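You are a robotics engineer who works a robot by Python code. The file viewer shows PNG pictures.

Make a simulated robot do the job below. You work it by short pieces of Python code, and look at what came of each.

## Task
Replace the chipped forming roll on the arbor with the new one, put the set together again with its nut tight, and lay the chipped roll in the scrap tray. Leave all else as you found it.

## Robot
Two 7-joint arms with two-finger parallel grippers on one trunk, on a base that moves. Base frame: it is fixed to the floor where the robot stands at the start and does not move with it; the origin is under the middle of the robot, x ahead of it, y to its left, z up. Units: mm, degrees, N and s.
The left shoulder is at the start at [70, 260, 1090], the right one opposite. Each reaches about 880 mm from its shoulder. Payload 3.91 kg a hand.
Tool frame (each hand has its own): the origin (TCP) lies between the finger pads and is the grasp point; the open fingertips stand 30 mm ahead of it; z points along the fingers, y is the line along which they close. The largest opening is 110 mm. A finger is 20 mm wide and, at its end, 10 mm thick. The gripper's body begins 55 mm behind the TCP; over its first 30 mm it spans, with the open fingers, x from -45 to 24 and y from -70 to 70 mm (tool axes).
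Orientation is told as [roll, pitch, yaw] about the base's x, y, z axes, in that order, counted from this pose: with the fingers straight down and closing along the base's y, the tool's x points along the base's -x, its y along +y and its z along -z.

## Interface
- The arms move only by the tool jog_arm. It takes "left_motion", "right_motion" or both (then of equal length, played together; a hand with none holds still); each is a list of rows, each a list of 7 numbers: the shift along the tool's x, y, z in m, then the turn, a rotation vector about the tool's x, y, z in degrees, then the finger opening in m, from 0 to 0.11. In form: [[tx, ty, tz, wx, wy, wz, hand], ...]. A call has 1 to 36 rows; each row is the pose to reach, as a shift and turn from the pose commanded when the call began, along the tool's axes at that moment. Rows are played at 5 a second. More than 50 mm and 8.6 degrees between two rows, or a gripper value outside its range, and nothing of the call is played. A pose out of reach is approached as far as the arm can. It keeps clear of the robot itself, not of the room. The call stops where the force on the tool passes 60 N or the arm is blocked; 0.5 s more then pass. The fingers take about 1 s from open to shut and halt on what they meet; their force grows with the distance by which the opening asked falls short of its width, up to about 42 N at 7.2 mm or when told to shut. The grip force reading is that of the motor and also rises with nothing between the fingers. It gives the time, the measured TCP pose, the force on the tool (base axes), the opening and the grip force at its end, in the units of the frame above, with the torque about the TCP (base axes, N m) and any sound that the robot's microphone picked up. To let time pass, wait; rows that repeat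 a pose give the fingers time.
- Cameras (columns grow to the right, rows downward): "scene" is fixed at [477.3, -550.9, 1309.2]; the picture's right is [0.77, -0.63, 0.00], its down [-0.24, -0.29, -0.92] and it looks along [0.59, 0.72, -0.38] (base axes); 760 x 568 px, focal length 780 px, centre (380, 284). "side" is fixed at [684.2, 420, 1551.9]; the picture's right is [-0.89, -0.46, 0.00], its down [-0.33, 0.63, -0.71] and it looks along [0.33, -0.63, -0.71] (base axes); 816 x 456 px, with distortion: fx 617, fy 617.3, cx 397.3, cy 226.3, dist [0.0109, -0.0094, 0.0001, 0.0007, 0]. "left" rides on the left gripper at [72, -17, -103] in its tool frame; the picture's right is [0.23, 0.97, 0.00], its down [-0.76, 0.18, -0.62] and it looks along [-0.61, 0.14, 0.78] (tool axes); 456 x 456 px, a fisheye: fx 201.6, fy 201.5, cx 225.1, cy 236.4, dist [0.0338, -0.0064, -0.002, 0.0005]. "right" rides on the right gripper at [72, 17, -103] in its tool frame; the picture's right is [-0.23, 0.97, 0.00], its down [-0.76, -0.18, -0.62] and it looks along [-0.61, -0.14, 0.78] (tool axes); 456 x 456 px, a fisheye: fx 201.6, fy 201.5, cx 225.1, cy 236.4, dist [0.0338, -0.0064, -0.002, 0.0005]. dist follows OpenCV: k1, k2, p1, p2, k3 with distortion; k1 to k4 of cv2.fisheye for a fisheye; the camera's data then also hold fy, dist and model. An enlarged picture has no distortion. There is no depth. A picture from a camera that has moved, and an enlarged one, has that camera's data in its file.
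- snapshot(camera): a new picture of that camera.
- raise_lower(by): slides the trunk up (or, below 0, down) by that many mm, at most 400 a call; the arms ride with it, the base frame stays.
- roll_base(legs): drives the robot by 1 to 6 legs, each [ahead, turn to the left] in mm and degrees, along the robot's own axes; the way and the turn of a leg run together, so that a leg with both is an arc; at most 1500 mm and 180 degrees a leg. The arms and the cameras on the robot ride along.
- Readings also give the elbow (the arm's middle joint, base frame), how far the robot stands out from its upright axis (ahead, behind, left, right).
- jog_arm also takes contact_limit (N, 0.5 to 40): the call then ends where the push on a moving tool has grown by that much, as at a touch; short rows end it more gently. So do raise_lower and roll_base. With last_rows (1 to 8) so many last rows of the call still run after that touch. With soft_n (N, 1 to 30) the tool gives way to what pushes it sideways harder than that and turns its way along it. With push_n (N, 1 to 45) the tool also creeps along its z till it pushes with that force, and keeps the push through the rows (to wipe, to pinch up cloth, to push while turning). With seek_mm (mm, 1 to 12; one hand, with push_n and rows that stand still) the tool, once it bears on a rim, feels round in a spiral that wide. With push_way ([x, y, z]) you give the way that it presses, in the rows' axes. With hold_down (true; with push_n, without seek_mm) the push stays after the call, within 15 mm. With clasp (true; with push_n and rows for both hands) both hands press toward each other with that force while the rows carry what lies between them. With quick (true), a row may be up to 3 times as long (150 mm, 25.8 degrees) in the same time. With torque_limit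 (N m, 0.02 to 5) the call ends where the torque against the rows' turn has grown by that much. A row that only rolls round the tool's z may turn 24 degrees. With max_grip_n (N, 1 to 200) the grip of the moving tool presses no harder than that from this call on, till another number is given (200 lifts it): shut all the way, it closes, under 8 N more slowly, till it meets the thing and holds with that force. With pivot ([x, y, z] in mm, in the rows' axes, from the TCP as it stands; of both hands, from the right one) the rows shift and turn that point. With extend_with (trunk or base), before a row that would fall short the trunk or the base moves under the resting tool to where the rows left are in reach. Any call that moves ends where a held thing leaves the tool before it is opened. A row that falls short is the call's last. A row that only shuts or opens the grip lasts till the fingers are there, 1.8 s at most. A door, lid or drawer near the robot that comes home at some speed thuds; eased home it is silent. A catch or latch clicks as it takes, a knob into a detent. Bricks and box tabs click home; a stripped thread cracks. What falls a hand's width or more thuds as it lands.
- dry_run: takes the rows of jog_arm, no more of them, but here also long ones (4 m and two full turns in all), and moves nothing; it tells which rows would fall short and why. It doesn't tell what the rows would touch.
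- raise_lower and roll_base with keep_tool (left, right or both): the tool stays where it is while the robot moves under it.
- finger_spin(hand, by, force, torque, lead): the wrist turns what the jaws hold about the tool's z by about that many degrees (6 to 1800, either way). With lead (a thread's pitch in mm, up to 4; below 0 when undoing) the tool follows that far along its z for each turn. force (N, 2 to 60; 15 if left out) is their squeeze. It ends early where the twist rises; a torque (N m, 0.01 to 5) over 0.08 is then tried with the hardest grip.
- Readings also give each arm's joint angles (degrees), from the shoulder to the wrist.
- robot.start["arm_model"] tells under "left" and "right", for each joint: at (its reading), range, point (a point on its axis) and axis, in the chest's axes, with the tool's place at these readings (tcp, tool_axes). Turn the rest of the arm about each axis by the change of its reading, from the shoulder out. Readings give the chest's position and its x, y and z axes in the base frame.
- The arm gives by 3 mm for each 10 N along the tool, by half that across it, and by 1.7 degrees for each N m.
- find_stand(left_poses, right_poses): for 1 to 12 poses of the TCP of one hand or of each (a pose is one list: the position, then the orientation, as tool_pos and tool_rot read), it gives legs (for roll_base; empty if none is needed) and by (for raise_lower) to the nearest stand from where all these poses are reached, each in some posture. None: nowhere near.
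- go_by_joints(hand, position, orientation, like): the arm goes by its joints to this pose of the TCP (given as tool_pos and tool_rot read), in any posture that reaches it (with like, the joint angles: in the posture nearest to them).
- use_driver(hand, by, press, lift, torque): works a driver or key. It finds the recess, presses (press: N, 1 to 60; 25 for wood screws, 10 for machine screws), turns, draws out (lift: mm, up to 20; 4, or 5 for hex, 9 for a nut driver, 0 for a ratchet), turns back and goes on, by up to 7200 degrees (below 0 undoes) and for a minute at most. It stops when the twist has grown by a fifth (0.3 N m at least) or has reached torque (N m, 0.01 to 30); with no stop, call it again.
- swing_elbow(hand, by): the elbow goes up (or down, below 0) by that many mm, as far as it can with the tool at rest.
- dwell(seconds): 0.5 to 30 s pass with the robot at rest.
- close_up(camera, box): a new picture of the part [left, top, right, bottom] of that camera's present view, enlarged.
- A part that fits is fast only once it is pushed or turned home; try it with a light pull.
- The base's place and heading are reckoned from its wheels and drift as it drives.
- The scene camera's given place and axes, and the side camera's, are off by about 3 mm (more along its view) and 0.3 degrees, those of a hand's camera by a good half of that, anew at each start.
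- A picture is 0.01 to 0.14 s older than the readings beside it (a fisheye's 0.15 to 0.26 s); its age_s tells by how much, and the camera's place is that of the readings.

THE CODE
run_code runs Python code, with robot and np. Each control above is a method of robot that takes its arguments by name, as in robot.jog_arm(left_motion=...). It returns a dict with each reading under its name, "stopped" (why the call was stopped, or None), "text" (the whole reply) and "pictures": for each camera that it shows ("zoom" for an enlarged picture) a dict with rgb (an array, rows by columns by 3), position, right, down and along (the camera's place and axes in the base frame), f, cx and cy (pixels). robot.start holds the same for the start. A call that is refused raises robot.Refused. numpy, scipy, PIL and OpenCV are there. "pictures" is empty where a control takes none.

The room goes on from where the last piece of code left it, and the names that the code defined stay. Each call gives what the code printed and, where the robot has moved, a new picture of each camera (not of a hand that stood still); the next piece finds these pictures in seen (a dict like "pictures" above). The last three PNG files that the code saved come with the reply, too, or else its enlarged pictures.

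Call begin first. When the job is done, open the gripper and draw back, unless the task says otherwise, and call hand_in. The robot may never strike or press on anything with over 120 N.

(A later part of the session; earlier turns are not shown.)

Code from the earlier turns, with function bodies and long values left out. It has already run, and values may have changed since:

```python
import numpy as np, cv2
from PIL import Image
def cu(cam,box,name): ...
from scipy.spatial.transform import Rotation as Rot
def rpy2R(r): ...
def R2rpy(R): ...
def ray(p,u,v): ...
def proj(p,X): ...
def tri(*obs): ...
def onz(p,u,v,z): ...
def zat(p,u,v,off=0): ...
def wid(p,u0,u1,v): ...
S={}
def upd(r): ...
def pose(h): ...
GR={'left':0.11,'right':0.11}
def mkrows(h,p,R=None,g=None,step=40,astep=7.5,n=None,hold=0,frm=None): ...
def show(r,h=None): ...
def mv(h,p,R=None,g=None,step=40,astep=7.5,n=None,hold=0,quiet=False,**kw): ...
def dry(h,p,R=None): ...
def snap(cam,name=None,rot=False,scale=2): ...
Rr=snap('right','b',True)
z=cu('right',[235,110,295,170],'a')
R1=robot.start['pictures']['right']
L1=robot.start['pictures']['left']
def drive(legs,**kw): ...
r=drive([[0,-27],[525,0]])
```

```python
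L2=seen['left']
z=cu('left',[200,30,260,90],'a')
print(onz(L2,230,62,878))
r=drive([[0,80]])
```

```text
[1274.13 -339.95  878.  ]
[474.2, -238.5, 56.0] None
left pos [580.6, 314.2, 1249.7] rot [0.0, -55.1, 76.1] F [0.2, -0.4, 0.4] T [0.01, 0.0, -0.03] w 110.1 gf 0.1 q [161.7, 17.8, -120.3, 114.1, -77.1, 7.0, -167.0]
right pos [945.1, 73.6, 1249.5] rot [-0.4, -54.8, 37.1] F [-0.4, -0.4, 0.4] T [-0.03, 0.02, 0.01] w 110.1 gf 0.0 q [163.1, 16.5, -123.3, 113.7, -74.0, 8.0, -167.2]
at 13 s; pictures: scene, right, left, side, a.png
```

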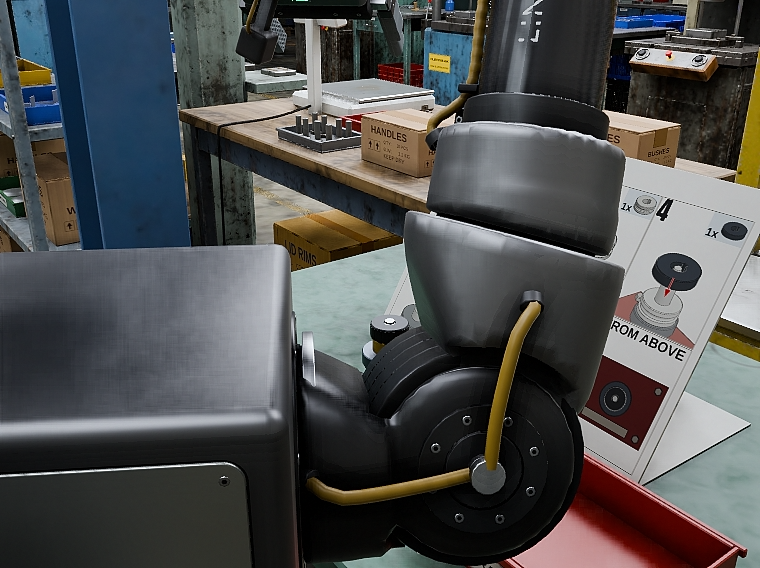

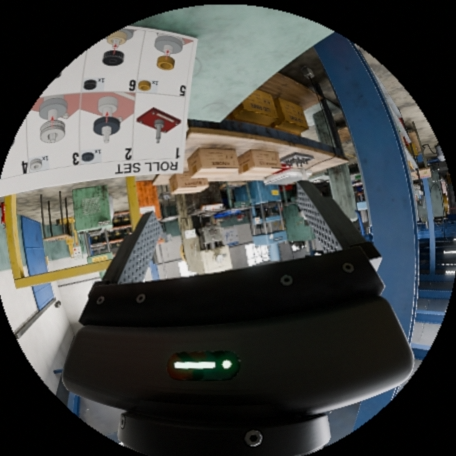

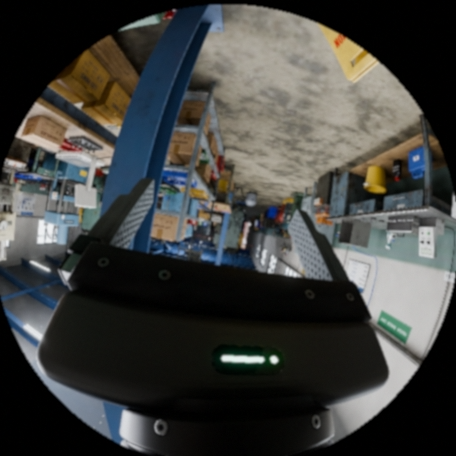

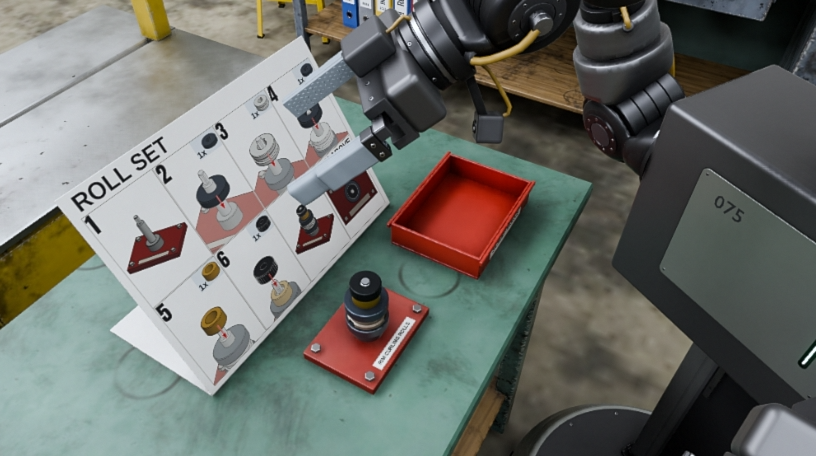

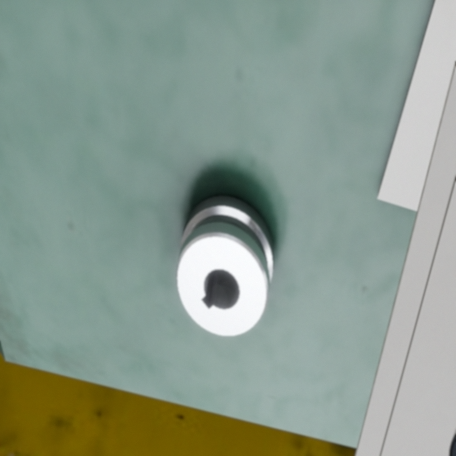

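```python
c=onz(z,222,289,878);k=onz(z,206,303,878);print(c,k,np.degrees(np.arctan2(*(k-c)[1::-1])))
dry('right',[1120,-370,1200],[0,0,0])
r=mv('right',[1120,-370,1200],[0,0,0]); print(r['right_elbow'])
dry('right',[1260,-345,1020],[0,0,0])
```

```text
[1276.14 -340.83  878.  ] [1284.94 -349.56  878.  ] -44.80114788789916
right hand would fall short: row 4, 5, 6, 7, 8, 9, 10, 11, 12 (row 4: joint 1, 5, 7 at its end (1 is at the shoulder); short by 21.0 mm and 3.0 degrees; another posture of the arm reaches the last pose; with extend_with the robot looks for a place from which the rows are in reach)
right pos [996.2, -55.2, 1234.6] rot [4.8, -38.8, 23.1] F [-0.8, 0.3, 0.5] T [0.02, 0.0, -0.02] w 110.1 gf 0.1 q [169.8, 33.8, -124.3, 118.8, -83.5, 23.6, -171.2]
[930.3, -367.2, 1406.6]
right hand would fall short: row 1, 2, 3, 4, 5, 6, 7, 8, 9, 10, 11, 12 (row 1: joint 1, 5, 7 at its end (1 is at the shoulder); short by 26.0 mm and 3.0 degrees; another posture of the arm reaches the last pose; with extend_with the robot looks for a place from which the rows are in reach)
at 15 s; pictures: scene, right, side
```

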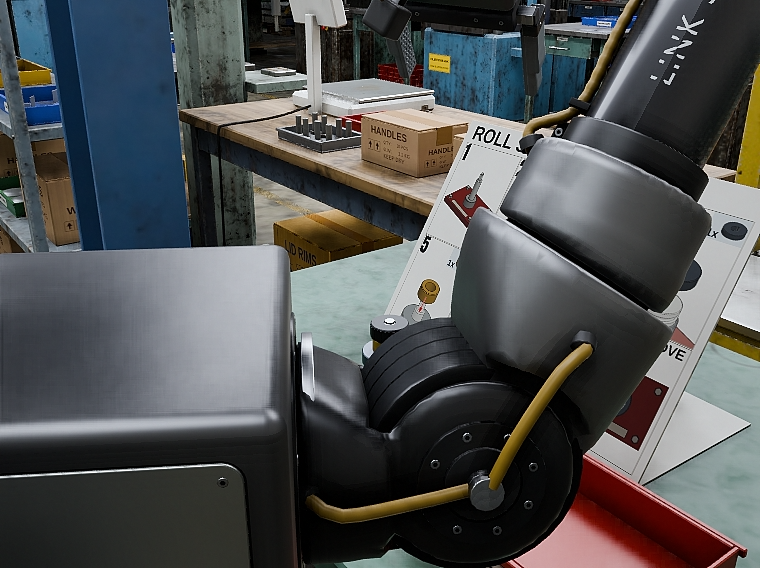

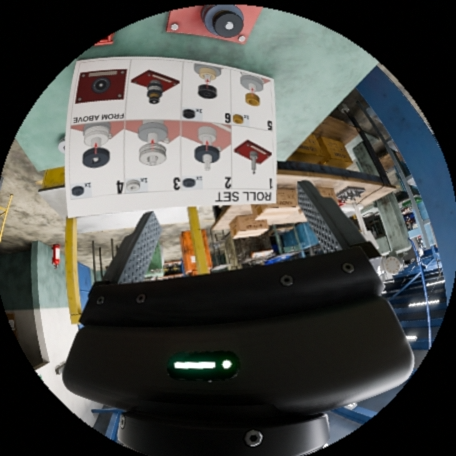

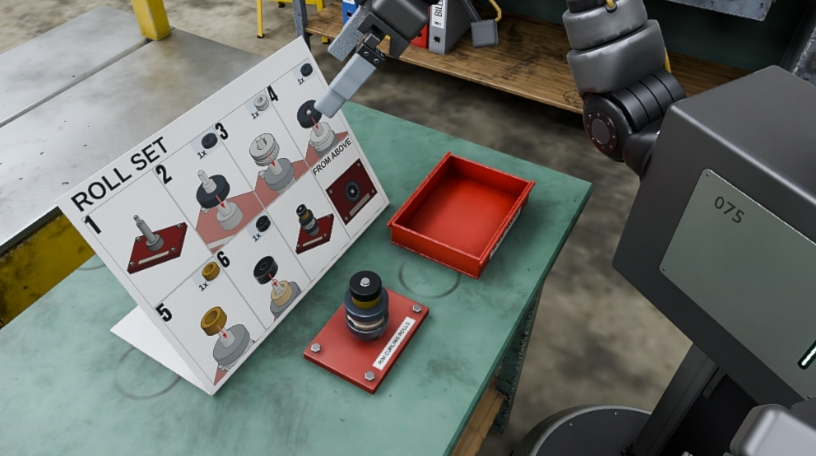

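```python
from scipy.optimize import least_squares
AM=robot.start['arm_model']
def fk(h,q,chest=None,allpts=False):
    m=AM[h];Rm=np.eye(3);t=np.zeros(3);pts=[]
    for i in range(7):
        a=np.array(m['axis'][i]);a=a/np.linalg.norm(a);p=np.array(m['point'][i])
        pts.append(Rm@p+t)
        Ri=Rot.from_rotvec(a*np.radians(q[i]-m['at'][i])).as_matrix()
        t=t+Rm@(p-Ri@p);Rm=Rm@Ri
    tcp=Rm@np.array(m['tcp'])+t;Rt=Rm@np.array(m['tool_axes']).T
    cp,Rc=(np.array(S['chest position']),np.array(S['chest axes']).T) if chest is None else chest
    if allpts: return [cp+Rc@p for p in pts]+[cp+Rc@tcp]
    return cp+Rc@tcp,Rc@Rt
p,R=fk('right',S['right_joint angles']);print(p,R2rpy(R),S['right_tool_pos'],S['right_tool_rot'])
def iks(h,p,R,chest=None,n=40,seed=0):
    R=np.array(R,float)
    if R.shape==(3,):R=rpy2R(R)
    rg=np.array(AM[h]['range']);rs=np.random.RandomState(seed);out=[]
    mid=rg.mean(1);half=(rg[:,1]-rg[:,0])/2
    def f(q):
        pp,RR=fk(h,q,chest)
        return np.r_[pp-p,Rot.from_matrix(RR@R.T).as_rotvec(degrees=True)*5,0.3*((q-mid)/half)**3]
    for i in range(n):
        s=least_squares(f,rs.uniform(rg[:,0]+1,rg[:,1]-1),bounds=(rg[:,0],rg[:,1]),max_nfev=60)
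        if np.linalg.norm(s.fun[:6])<1 and not any(np.abs(s.x-o).max()<12 for o in out): out.append(s.x)
    for q in out:
        print(np.round(q), 'margin',round(min((q-rg[:,0]).min(),(rg[:,1]-q).min())),'elbow',np.round(fk(h,q,chest,True)[3]))
    return out
for yaw in (-45,0,45,90,135,180):
    print(yaw);o=iks('right',np.array([1275,-340,880.]),[0,0,yaw],n=12)
```

```text
[ 996.88  -55.77 1233.39] [  4.66 -38.71  23.18] [996.2, -55.2, 1234.6] [4.8, -38.8, 23.1]
-45
[ -49.  144.  -59.   85.   35.   36. -118.] margin 3 elbow [1060. -266. 1267.]
[ -23.  121.  -19.   83.  -48.   33. -162.] margin 10 elbow [1061. -426. 1247.]
[ 117.   32.  107.   80.   62.   28. -104.] margin 22 elbow [1072. -222. 1220.]
[ -27.  128.  -30.   85.  -28.   38. -151.] margin 19 elbow [1055. -390. 1274.]
0
[148.  46. 142.  86. -12.  39. 172.] margin 0 elbow [1053. -359. 1286.]
[ -43.  142.  -53.   86.   21.   39. -171.] margin 1 elbow [1056. -293. 1281.]
[-22. 116. -11.  80. -59.  29. 148.] margin 24 elbow [1064. -442. 1227.]
45
[124.  34. 114.  83.  48.  33. 159.] margin 13 elbow [1065. -243. 1247.]
[-22. 109.   2.  77. -73.  22.  96.] margin 11 elbow [1070. -459. 1194.]
[-23. 120. -17.  82. -51.  32. 107.] margin 27 elbow [1061. -430. 1243.]
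90
[122.  33. 111.  82.  54.  31. 117.] margin 30 elbow [1068. -234. 1237.]
[-22. 112.  -4.  79. -67.  25.  54.] margin 17 elbow [1068. -453. 1208.]
135
[-23. 120. -18.  82. -50.  33.  17.] margin 27 elbow [1061. -428. 1245.]
[118.  32. 108.  80.  60.  29.  75.] margin 24 elbow [1071. -225. 1224.]
[-22. 112.  -4.  78. -67.  25.   8.] margin 17 elbow [1068. -453. 1208.]
180
[-23. 120. -18.  82. -50.  33. -28.] margin 27 elbow [1061. -428. 1245.]
[-48. 144. -57.  85.  31.  37.  15.] margin 3 elbow [1059. -274. 1272.]
[122.  33. 112.  82.  53.  32.  26.] margin 31 elbow [1068. -235. 1238.]
[-22. 109.   2.  77. -73.  22. -39.] margin 11 elbow [1070. -459. 1193.]
at 15 s; pictures: none, as the robot has not moved
```

```python
def mv(h,p,R=None,g=None,step=40,astep=7.5,n=None,hold=0,quiet=False,check=True,**kw):
    rows=mkrows(h,p,R,g,step,astep,n,hold)
    if check:
        t=robot.dry_run(**{h+'_motion':rows})['text']
        if 'every row is in reach' not in t: raise RuntimeError(t)
    if g is not None: GR[h]=g
    r=upd(robot.jog_arm(**{h+'_motion':rows},**kw))
    if not quiet or r.get('stopped'): show(r,h)
    return r
r=upd(robot.raise_lower(by=200)); show(r); print(r['chest position'])
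o=iks('right',np.array([1130,-420,1250.]),[0,0,135],n=20)
q0=np.array(S['right_joint angles'])
for q1 in o:
    print(np.round(q1))
    for s in np.linspace(0,1,7):
        P=fk('right',q0+(q1-q0)*s,allpts=True);print('   ',np.round(P[3]),np.round(P[5]),np.round(P[7]))
```

```text
left pos [579.7, 315.2, 1449.6] rot [0.0, -55.1, 76.1] F [0.3, 0.9, -0.4] T [0.0, -0.01, -0.05] w 110.1 gf 0.1 q [161.8, 17.7, -120.5, 113.8, -77.0, 7.1, -167.3]
right pos [996.6, -54.4, 1432.8] rot [4.7, -38.7, 23.1] F [-0.7, -0.1, 0.3] T [-0.03, 0.03, 0.03] w 110.1 gf 0.0 q [169.7, 33.8, -124.1, 118.6, -83.6, 23.6, -171.3]
[474.6, -238.3, 1287.6]
[ 21. 139. -38. 109. -65.  40.  14.] margin 8 elbow [ 905. -531. 1554.]
[144.  18.  82. 110.  56.  42.  47.] margin 26 elbow [ 963. -233. 1573.]
[ 21. 139. -38. 109. -65.  40.  14.]
    [ 929. -366. 1608.] [ 894. -115. 1581.] [ 996.  -54. 1433.]
    [1048. -347. 1493.] [ 993.  -94. 1488.] [1007.  -28. 1310.]
    [1094. -394. 1367.] [1081. -133. 1377.] [1029.  -59. 1209.]
    [1072. -489. 1297.] [1136. -232. 1285.] [1062. -145. 1133.]
    [1009. -579. 1321.] [1152. -359. 1262.] [1092. -270. 1105.]
    [ 945. -605. 1426.] [1142. -445. 1328.] [1112. -386. 1150.]
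    [ 905. -531. 1554.] [1130. -420. 1440.] [1130. -420. 1250.]
[144.  18.  82. 110.  56.  42.  47.]
    [ 929. -366. 1608.] [ 894. -115. 1581.] [ 996.  -54. 1433.]
    [ 918. -346. 1617.] [ 737. -134. 1648.] [ 730.   18. 1535.]
    [ 914. -332. 1620.] [ 631. -267. 1691.] [ 493. -159. 1615.]
    [ 919. -317. 1617.] [ 649. -449. 1690.] [ 474. -474. 1619.]
    [ 932. -298. 1608.] [ 796. -575. 1637.] [ 694. -694. 1530.]
    [ 949. -270. 1593.] [ 993. -564. 1544.] [ 983. -664. 1382.]
    [ 963. -233. 1573.] [1130. -420. 1440.] [1130. -420. 1250.]
at 18 s; pictures: scene, right, left, side
```

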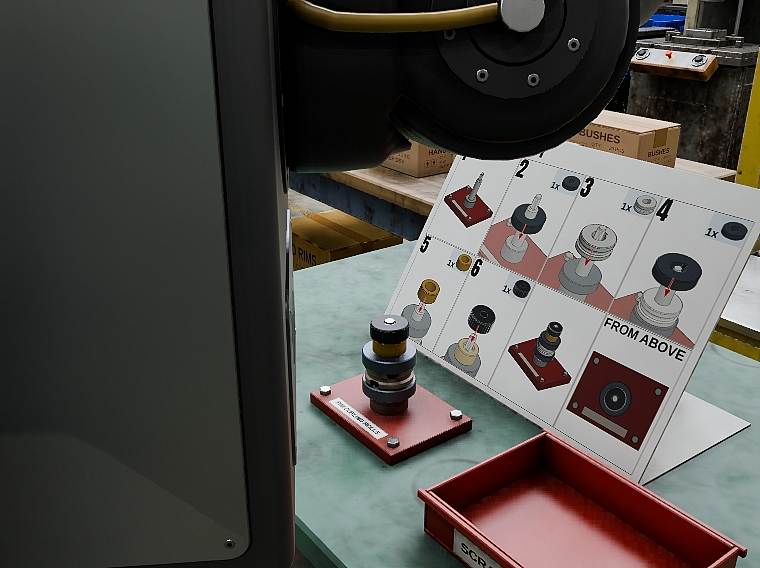

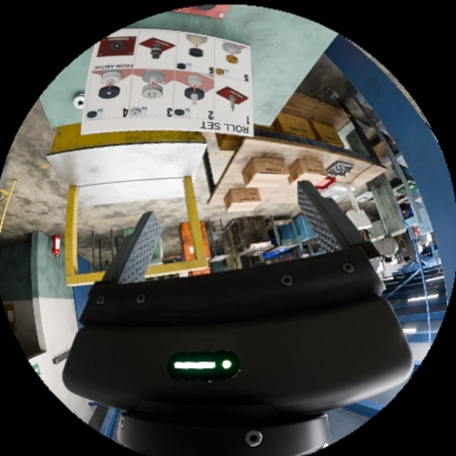

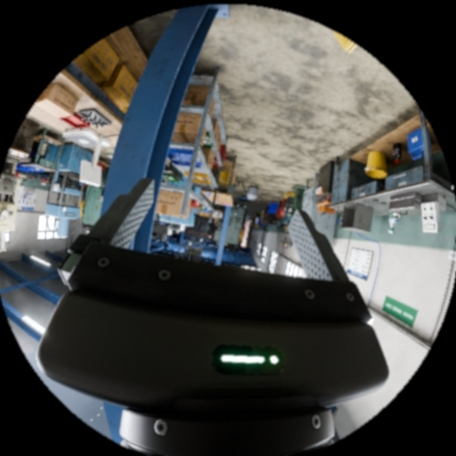

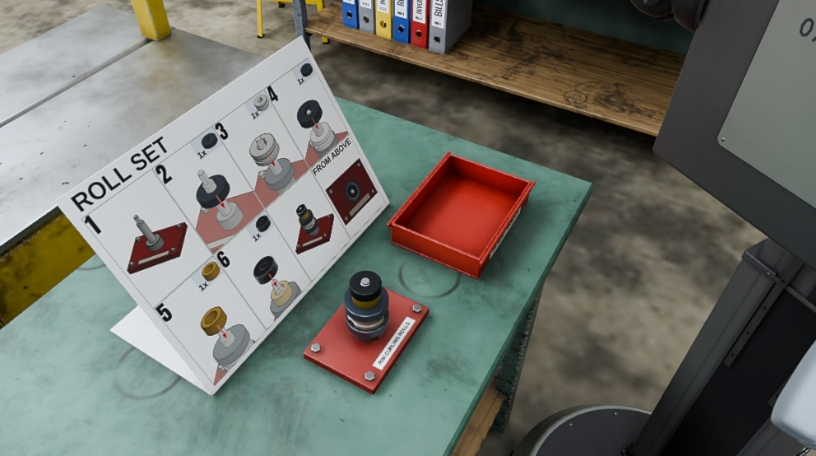

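```python
r=upd(robot.raise_lower(by=130)); print(r['chest position'])
o=iks('right',np.array([1200,-420,1300.]),[0,0,135],n=12)
try:
    r=upd(robot.go_by_joints(hand='right',position=[1200,-420,1300],orientation=[0,0,135],like=[0,125,-25,95,-55,35,15])); show(r,'right'); print(r['right_elbow'],r['chest position'])
except robot.Refused as e: print(e)
```

```text
[475.5, -238.4, 1417.8]
[ 10. 129. -41.  98. -56.  34.  12.] margin 18 elbow [ 977. -507. 1643.]
[137.  29.  93.  99.  54.  35.  54.] margin 30 elbow [1026. -256. 1647.]
right pos [1199.8, -419.0, 1299.0] rot [0.0, 0.1, 134.8] F [-0.2, -0.1, 0.0] T [0.02, -0.02, 0.02] w 110.1 gf 0.1 q [11.9, 127.5, -39.5, 98.2, -60.3, 32.7, 11.4]
[978.5, -516.0, 1636.4] [475.2, -238.8, 1419.3]
at 27 s; pictures: scene, right, left, side
```

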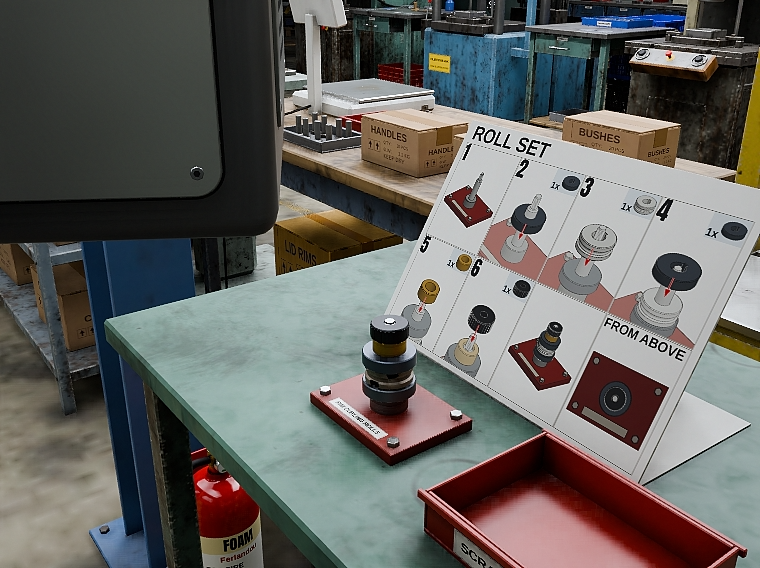

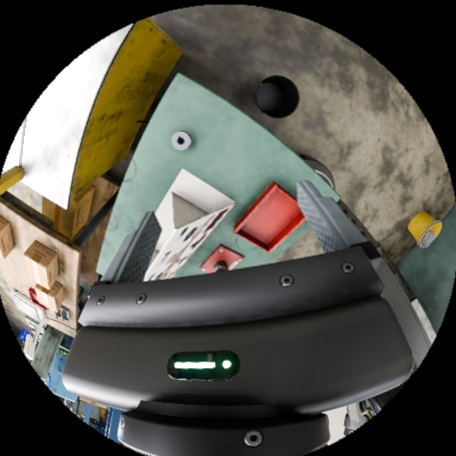

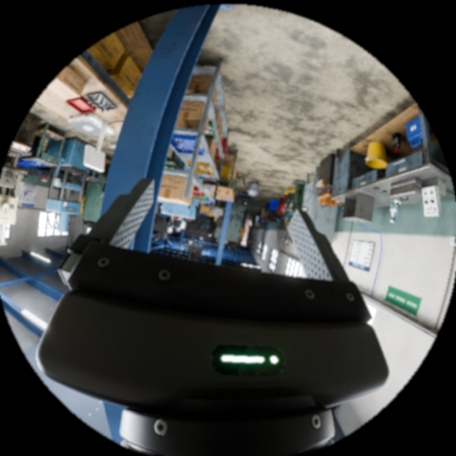

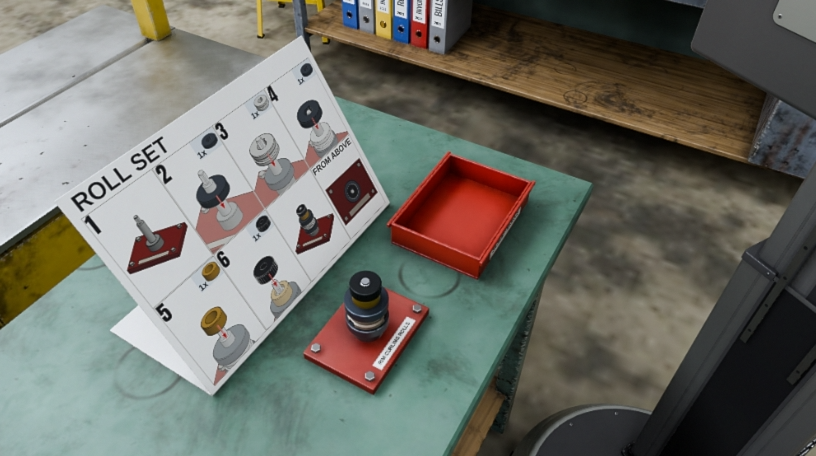

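```python
P1=seen['right'];print(onz(P1,181,141,878), 'board top corner',onz(P1,236,204,1120))
r=mv('right',[1268,-360,1290],[0,0,135]);print(r['right_elbow'])
r=upd(robot.raise_lower(by=-300,contact_limit=10));show(r,'right');print(r['right_elbow'],r['chest position'])
```

```text
[1281.19 -335.92  878.  ] board top corner [1140.99 -357.95 1120.  ]
right pos [1266.9, -362.0, 1292.1] rot [0.1, 0.0, 135.4] F [-0.9, -0.3, -0.4] T [0.01, -0.03, -0.01] w 110.1 gf 0.2 q [-11.7, 125.0, -22.4, 81.6, -58.8, 38.9, 10.4]
[1032.7, -442.2, 1620.5]
right pos [1267.1, -361.7, 991.9] rot [0.1, 0.0, 135.4] F [0.1, 0.0, -0.5] T [0.0, 0.0, 0.02] w 110.1 gf 0.0 q [-11.6, 124.8, -22.5, 81.7, -58.6, 38.6, 10.5]
[1036.2, -444.2, 1317.8] [476.4, -238.6, 1120.9]
at 47 s; pictures: scene, right, left, side
```

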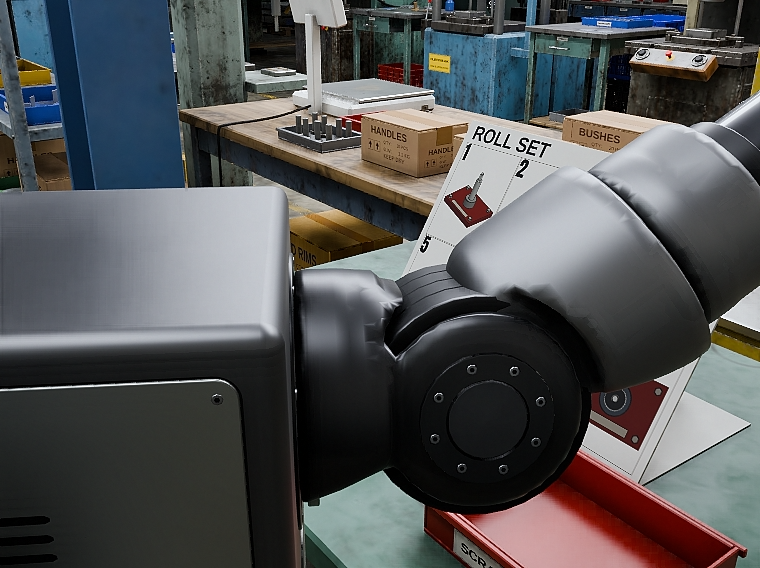

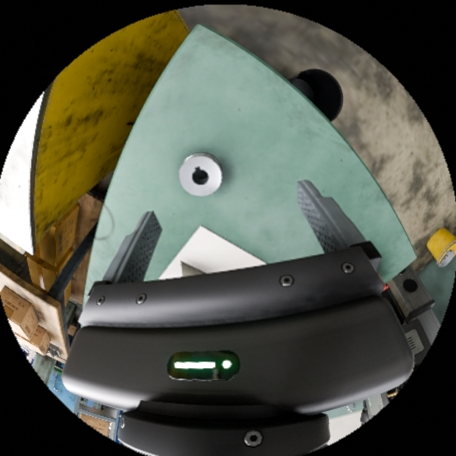

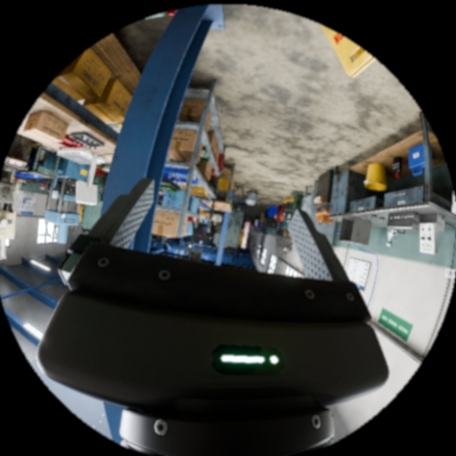

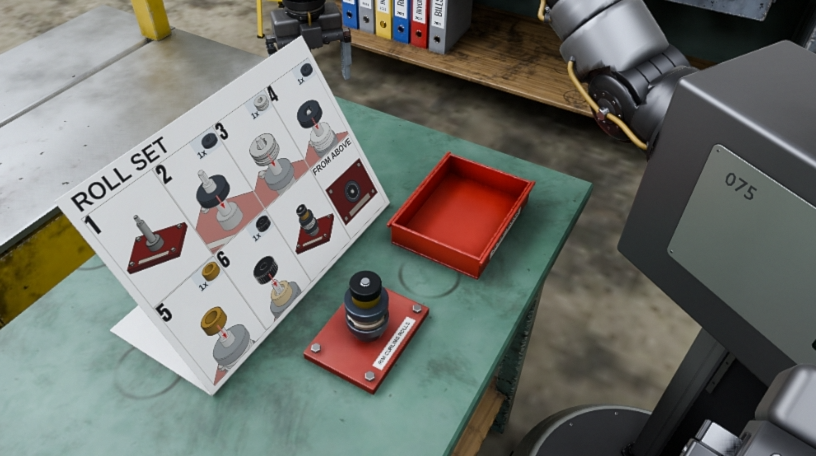

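```python
def campic(cam):
    return robot.snapshot(camera=cam)['pictures'][cam]
def zoom_at(cam,X,rad,base=None):
    base=base or campic(cam)
    X=np.array(X,float)
    pts=[X+rad*np.array(d) for d in [(1,0,0),(-1,0,0),(0,1,0),(0,-1,0),(0,0,.7),(0,0,-.7),(.7,.7,0),(-.7,.7,0),(.7,-.7,0),(-.7,-.7,0)]]
    uv=proj(base,pts);H,W=base['rgb'].shape[:2]
    box=[max(0,int(uv[:,0].min())),max(0,int(uv[:,1].min())),min(W,int(uv[:,0].max())+1),min(H,int(uv[:,1].max())+1)]
    return robot.close_up(camera=cam,box=box)['pictures']['zoom']
def ortho(p,C,half=40,ppm=10,name=None,grid=10,circles=(),gain=1.0):
    # top view on plane z=C[2]; picture up = +x, left = +y
    n=int(2*half*ppm);a=(np.arange(n)-n/2+.5)/ppm
    U,V=np.meshgrid(a,a);X=np.stack([C[0]-V,C[1]-U,np.full_like(U,C[2])],-1).reshape(-1,3)
    uv=proj(p,X).reshape(n,n,2).astype(np.float32)-0.5
    im=cv2.remap(np.ascontiguousarray(p['rgb']),uv[...,0],uv[...,1],cv2.INTER_CUBIC)
    if gain!=1.0: im=(255*(im/255.)**(1/gain)).astype(np.uint8)
    raw=im.copy()
    if grid:
        for g in np.arange(-(half//grid)*grid,half+1,grid):
            i=int(round(n/2+g*ppm))
            for j in np.arange(-(half//grid)*grid,half+1,grid):
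                cv2.drawMarker(im,(i,int(round(n/2+j*ppm))),(255,0,0) if (g==0 and j==0) else (255,255,0),cv2.MARKER_CROSS,9,1)
    for r in circles: cv2.circle(im,(n//2,n//2),int(round(r*ppm)),(255,0,255),1,cv2.LINE_AA)
    if name: Image.fromarray(im).save(name+'.png')
    return raw
def o2w(C,u,v,half=40,ppm=10): return np.array([C[0]-(v-half*ppm)/ppm,C[1]-(u-half*ppm)/ppm,C[2]])
P2=seen['right'];C=onz(P2,200,175,878);print(C)
Z2=zoom_at('right',C,40);ortho(Z2,C,name='a',circles=(26,10));Image.fromarray(Z2['rgb']).save('b.png')
print(tri((P2,200,175),(z,222,289)))
```

```text
[1285.54 -338.47  878.  ]
(array([1283.78, -339.25,  872.51]), [3.05, 3.05])
at 47 s; pictures: a.png, b.png
```

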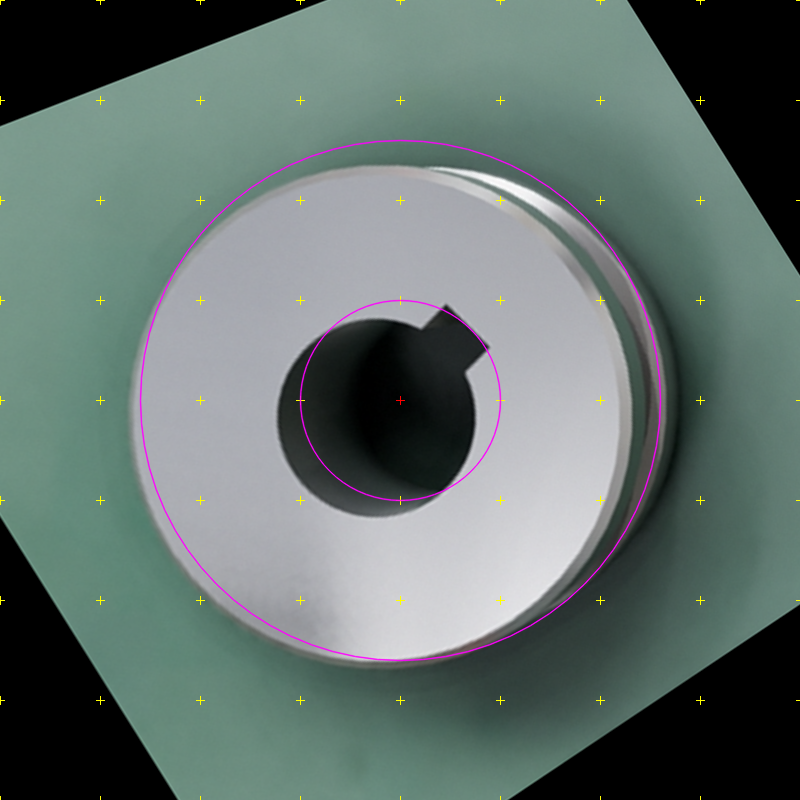

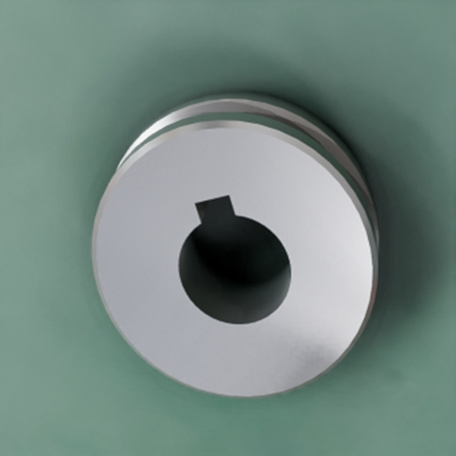

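```python
C2=o2w(C,376.5,418);print(C2)
r=mv('right',[C2[0],C2[1],925],[0,0,135],g=0.08,hold=2);print(r['right_elbow'],r['chest position'])
Z3=zoom_at('right',C2,40);ortho(Z3,C2,name='a',circles=(25,10));Image.fromarray(Z3['rgb']).save('b.png')
```

```text
[1283.74 -336.12  878.  ]
right pos [1283.1, -335.9, 924.9] rot [-0.1, -0.1, 134.6] F [-0.7, -0.5, -0.5] T [0.03, 0.02, 0.02] w 79.9 gf 0.1 q [-23.7, 119.9, -14.5, 79.3, -53.4, 33.9, 15.1]
[1061.0, -422.7, 1274.8] [476.5, -238.6, 1120.9]
at 48 s; pictures: scene, right, side, a.png, b.png
```

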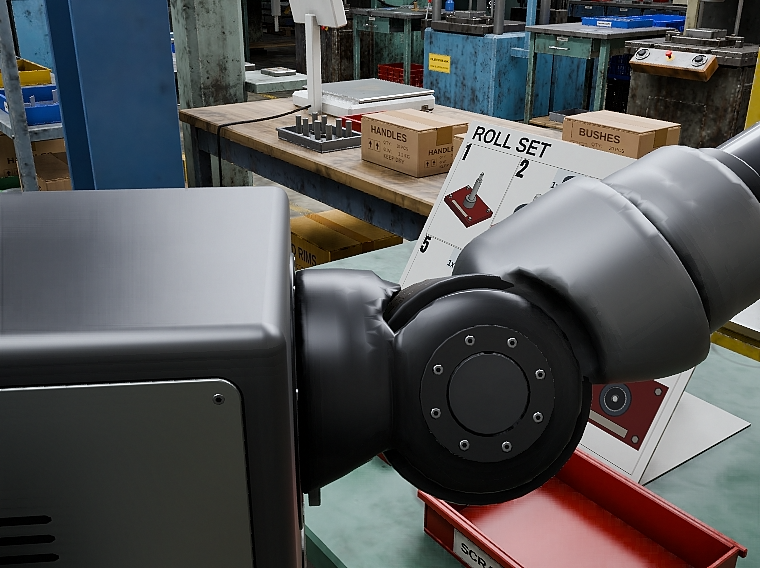

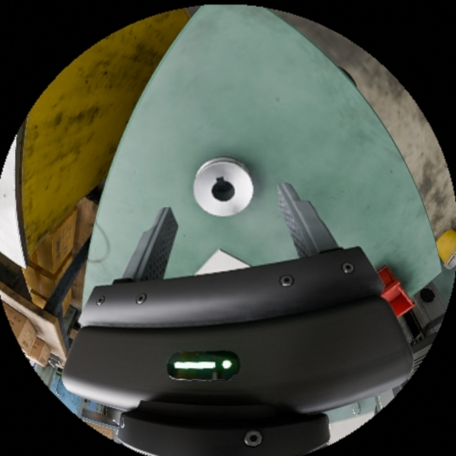

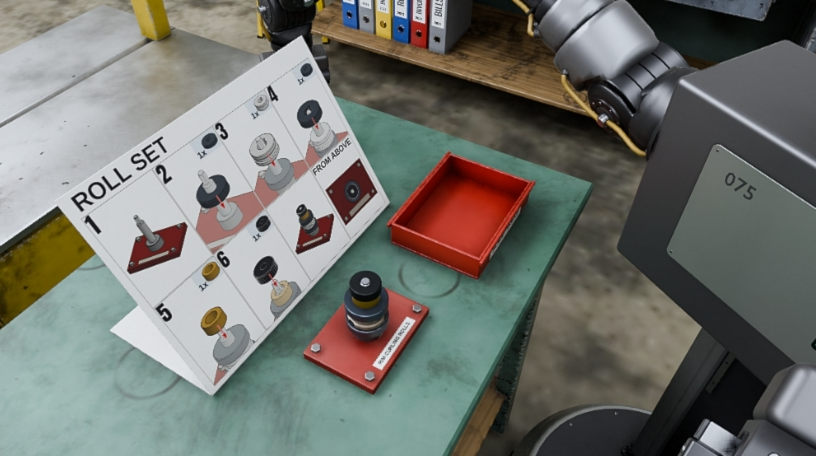

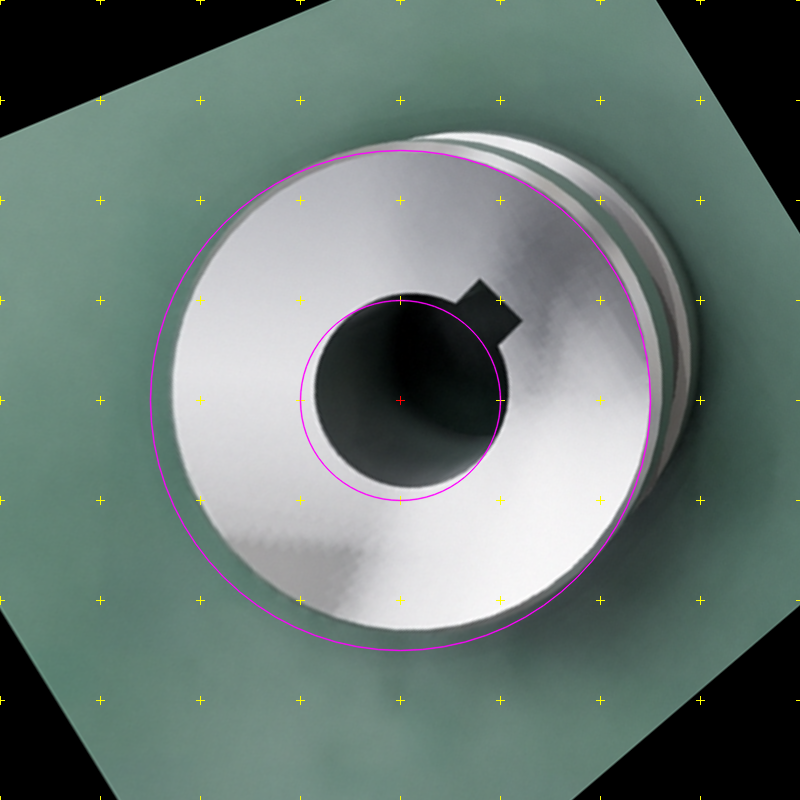

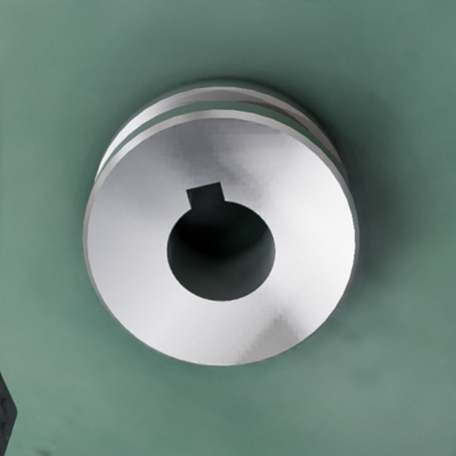

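```python
C3=o2w(C2,411.5,390)
def triw(*obs): # (pic, world point seen on some plane)
    return tri(*[(p,*proj(p,X)[0]) for p,X in obs])
print(triw((Z2,C2),(Z3,C3)))
CN=triw((Z2,C2),(Z3,C3))[0]
r=mv('right',[CN[0],CN[1],895],[0,0,135],hold=1)
r=mv('right',[CN[0],CN[1],878],[0,0,135],step=1.5,contact_limit=4)
```

```text
(array([1283.  , -333.78,  870.95]), [0.5, 0.5])
right pos [1284.8, -333.3, 894.1] rot [-0.1, 0.0, 135.2] F [-0.2, 0.4, 0.3] T [0.01, 0.01, -0.02] w 79.9 gf 0.1 q [-27.5, 117.9, -12.5, 79.3, -51.1, 31.5, 15.9]
right pos [1282.2, -335.5, 879.9] rot [-0.1, 0.0, 135.2] F [0.5, 0.1, 0.5] T [-0.01, 0.05, -0.01] w 79.9 gf 0.0 q [-29.0, 116.7, -11.9, 79.6, -50.1, 30.1, 16.3]
STOPPED stopped in row 11 (right hand): the force on the tool changed by as much as was asked; the commanded pose now lies on the row's line, as far along as the tool got
at 52 s; pictures: scene, right, side
```

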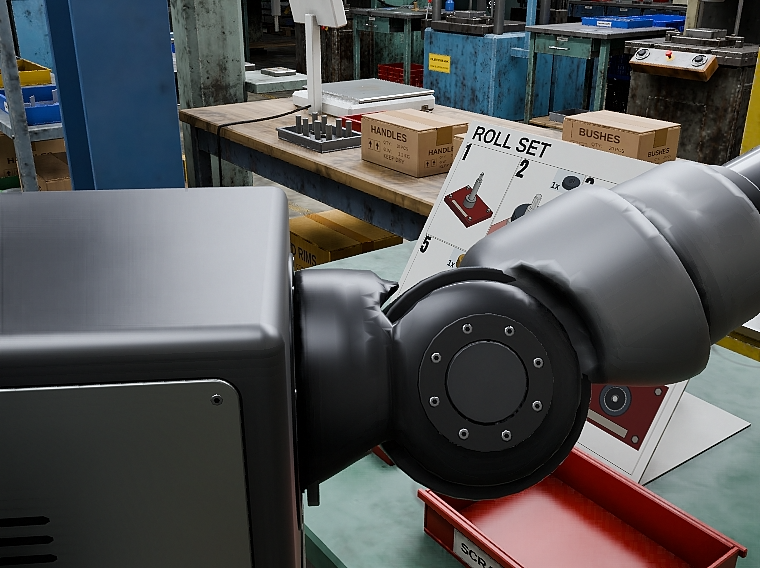

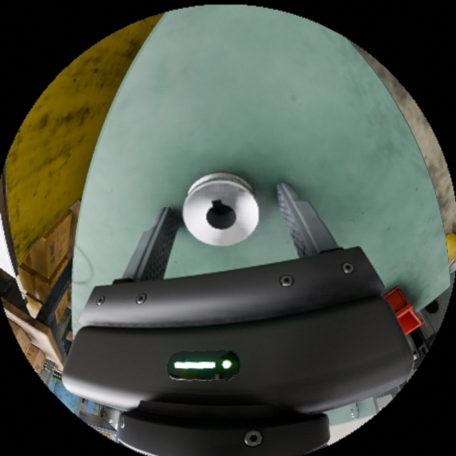

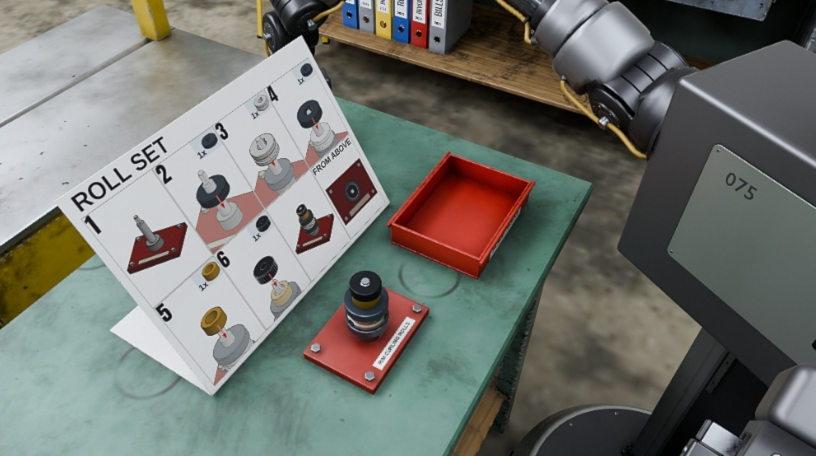

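```python
CMD={h:pose(h) for h in ('left','right')}
RES={'left':[],'right':[]}
def sync(h): CMD[h]=pose(h); RES[h].clear()
def mv(h,p=None,R=None,g=None,d=None,step=40,astep=7.5,n=None,hold=0,quiet=False,check=True,**kw):
    p0,Rc=CMD[h]
    p=p0.copy() if p is None else np.array(p,float)
    if d is not None: p=p+np.array(d,float)
    R=Rc if R is None else np.array(R,float)
    if R.shape==(3,): R=rpy2R(R)
    rows=mkrows(h,p,R,g,step,astep,n,hold,frm=CMD[h])
    if check:
        t=robot.dry_run(**{h+'_motion':rows})['text']
        if 'every row is in reach' not in t: raise RuntimeError(t)
    if g is not None: GR[h]=g
    r=upd(robot.jog_arm(**{h+'_motion':rows},**kw))
    pm,Rm=pose(h)
    if r.get('stopped') or 'push_n' in kw or 'soft_n' in kw:
        L=np.linalg.norm(p-p0)
        if L>0.5 and 'push_n' not in kw and 'soft_n' not in kw:
            s=np.clip((pm-p0)@(p-p0)/L**2,-1,1)
            CMD[h]=(p0+s*(p-p0),Rc@Rot.from_rotvec(s*Rot.from_matrix(Rc.T@R).as_rotvec()).as_matrix())
        else: CMD[h]=(pm,Rm)
    else:
        CMD[h]=(p,R); RES[h].append(np.r_[pm-p,Rot.from_matrix(Rm@R.T).as_rotvec(degrees=True)])
    if not quiet or r.get('stopped'): show(r,h); print('   cmd',CMD[h][0],R2rpy(CMD[h][1]))
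    return r
def totool(p,h):
    # picture with camera data expressed in the tool frame (re-labelled like a fingers-down, yaw 180 hand at the origin)
    P,R=pose(h);Q=rpy2R([0,0,180])@R.T;q=dict(p)
    q['position']=Q@(p['position']-P)
    for k in('right','down','along'): q[k]=Q@p[k]
    return q
r=mv('right',d=[0,0,3],hold=1)
Z4=zoom_at('right',CN,40);T4=totool(Z4,'right');print({k:v for k,v in T4.items() if k!='rgb'})
ortho(T4,[0,0,-12],name='a',circles=(25,10));Image.fromarray(Z4['rgb']).save('b.png')
```

```text
right pos [1282.6, -334.4, 883.7] rot [-0.2, 0.0, 135.2] F [0.1, 0.2, 0.1] T [0.03, 0.01, 0.01] w 79.9 gf 0.0 q [-28.5, 116.9, -12.0, 79.8, -50.3, 30.2, 16.3]
   cmd [1282.2 -335.5  882.9] [ -0.1   0.  135.2]
{'position': array([ 70.23, -16.29, 103.36]), 'right': array([-0.23, -0.97,  0.  ]), 'down': array([-0.76,  0.18,  0.62]), 'along': array([-0.61,  0.14, -0.78]), 'f': 762.7, 'cx': 223.8, 'cy': 353.6, 'age_s': 0.186}
at 53 s; pictures: scene, right, side, a.png, b.png
```

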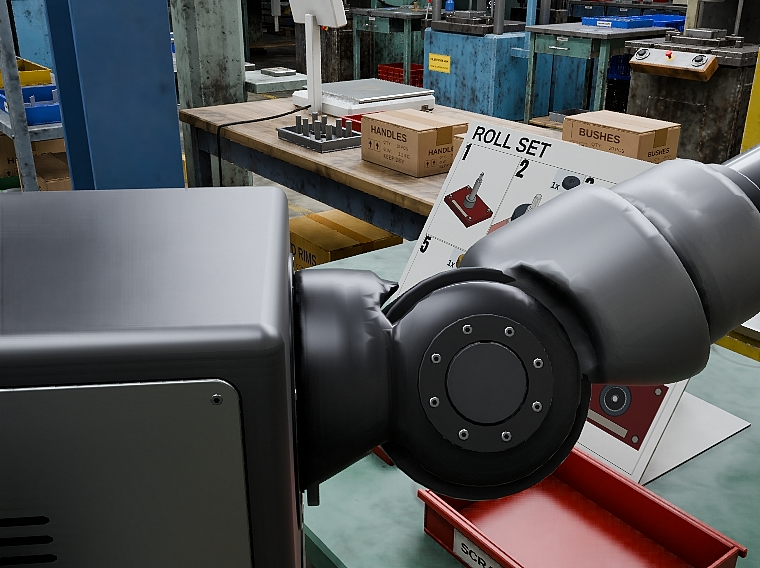

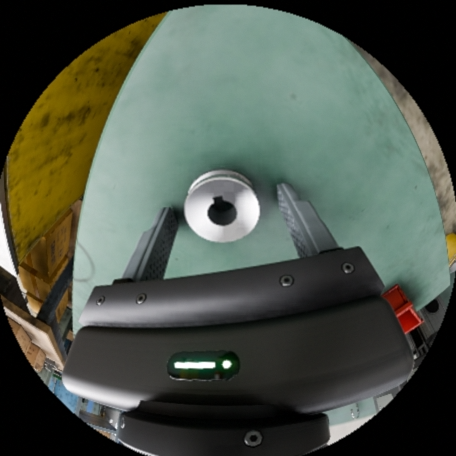

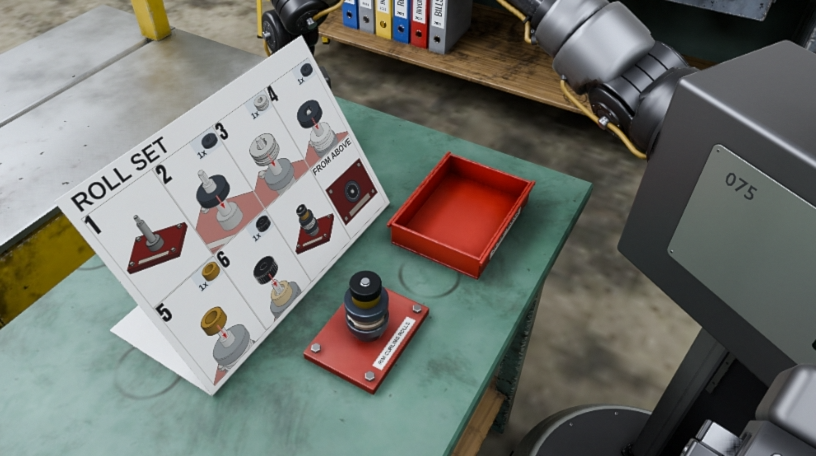

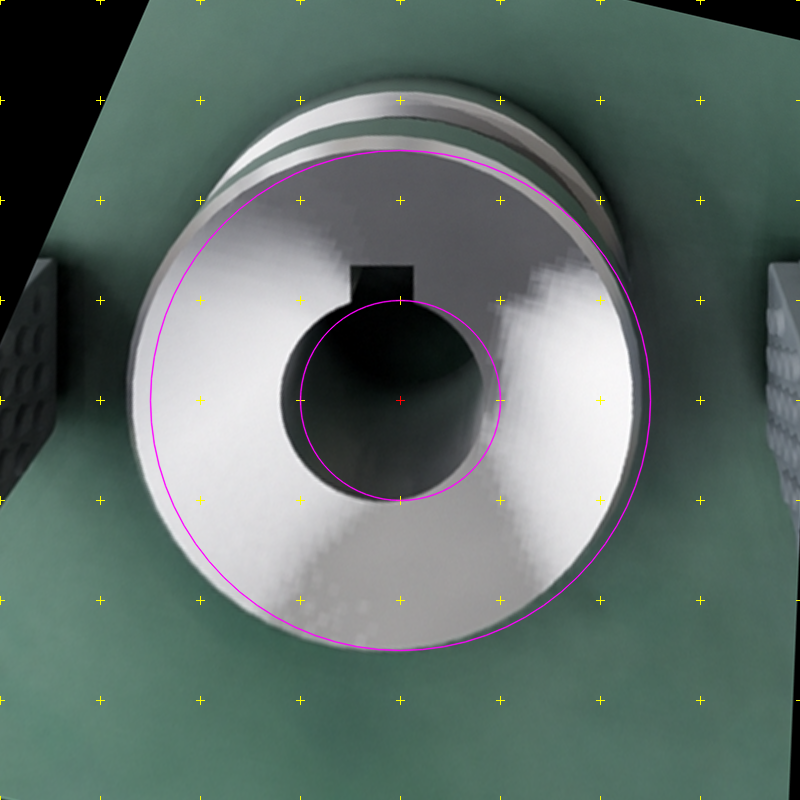

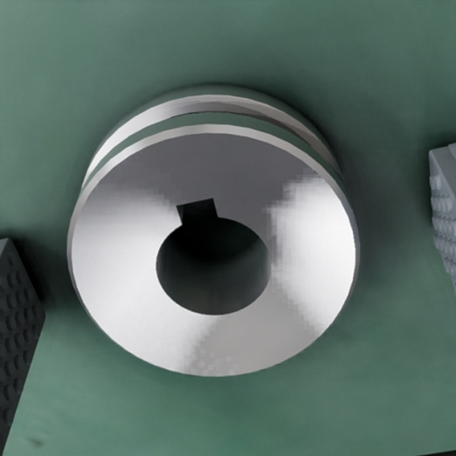

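```python
def t2w(h,v): # relabelled tool frame vector -> base
    return CMD[h][1]@rpy2R([0,0,180]).T@np.array(v,float)
r=mv('right',d=t2w('right',[0,1.5,0]),g=0.062,hold=1)
r=mv('right',g=0.0,hold=2,max_grip_n=40)
Z5=zoom_at('right',CN,40);T5=totool(Z5,'right');print({k:v for k,v in T5.items() if k!='rgb'})
ortho(T5,[0,0,-12],name='a',circles=(25,10))
r=mv('right',d=[0,0,40],step=10,hold=3)
rr=robot.snapshot(camera='right');print(rr.keys())
Z6=zoom_at('right',pose('right')[0]-[0,0,12],40);T6=totool(Z6,'right');print({k:v for k,v in T6.items() if k!='rgb'})
ortho(T6,[0,0,-12],name='b',circles=(25,10))
```

```text
right pos [1282.2, -334.0, 883.3] rot [-0.1, 0.0, 135.2] F [-0.4, 0.2, 1.0] T [0.02, -0.03, -0.03] w 61.9 gf 0.0 q [-28.9, 117.1, -11.8, 79.5, -50.3, 30.5, 16.3]
   cmd [1283.26 -334.44  882.9 ] [ -0.1   0.  135.2]
right pos [1282.4, -334.3, 882.9] rot [-0.1, -0.1, 135.2] F [0.1, 0.8, -0.1] T [-0.02, 0.0, 0.02] w 49.6 gf 41.5 q [-28.9, 117.1, -11.8, 79.4, -50.3, 30.6, 16.2]
   cmd [1283.26 -334.44  882.9 ] [ -0.1   0.  135.2]
{'position': array([ 71.89, -15.77, 103.75]), 'right': array([-0.23, -0.97,  0.  ]), 'down': array([-0.76,  0.18,  0.62]), 'along': array([-0.61,  0.14, -0.78]), 'f': 765.1, 'cx': 219.7, 'cy': 343.3, 'age_s': 0.214}
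right pos [1284.3, -334.2, 925.3] rot [0.0, -0.1, 135.2] F [-0.8, -0.1, -1.6] T [-0.04, 0.0, -0.01] w 49.6 gf 41.7 q [-24.1, 120.1, -14.1, 79.2, -53.5, 34.1, 14.8]
   cmd [1283.26 -334.44  922.9 ] [ -0.1   0.  135.2]
dict_keys(['stopped', 'text', 'taken', 'pictures'])
{'position': array([ 70.12, -17.43, 101.32]), 'right': array([-0.23, -0.97,  0.  ]), 'down': array([-0.76,  0.18,  0.63]), 'along': array([-0.61,  0.14, -0.78]), 'f': 742.6, 'cx': 226.2, 'cy': 344.3, 'age_s': 0.188}
at 57 s; pictures: scene, right, side, a.png, b.png
```

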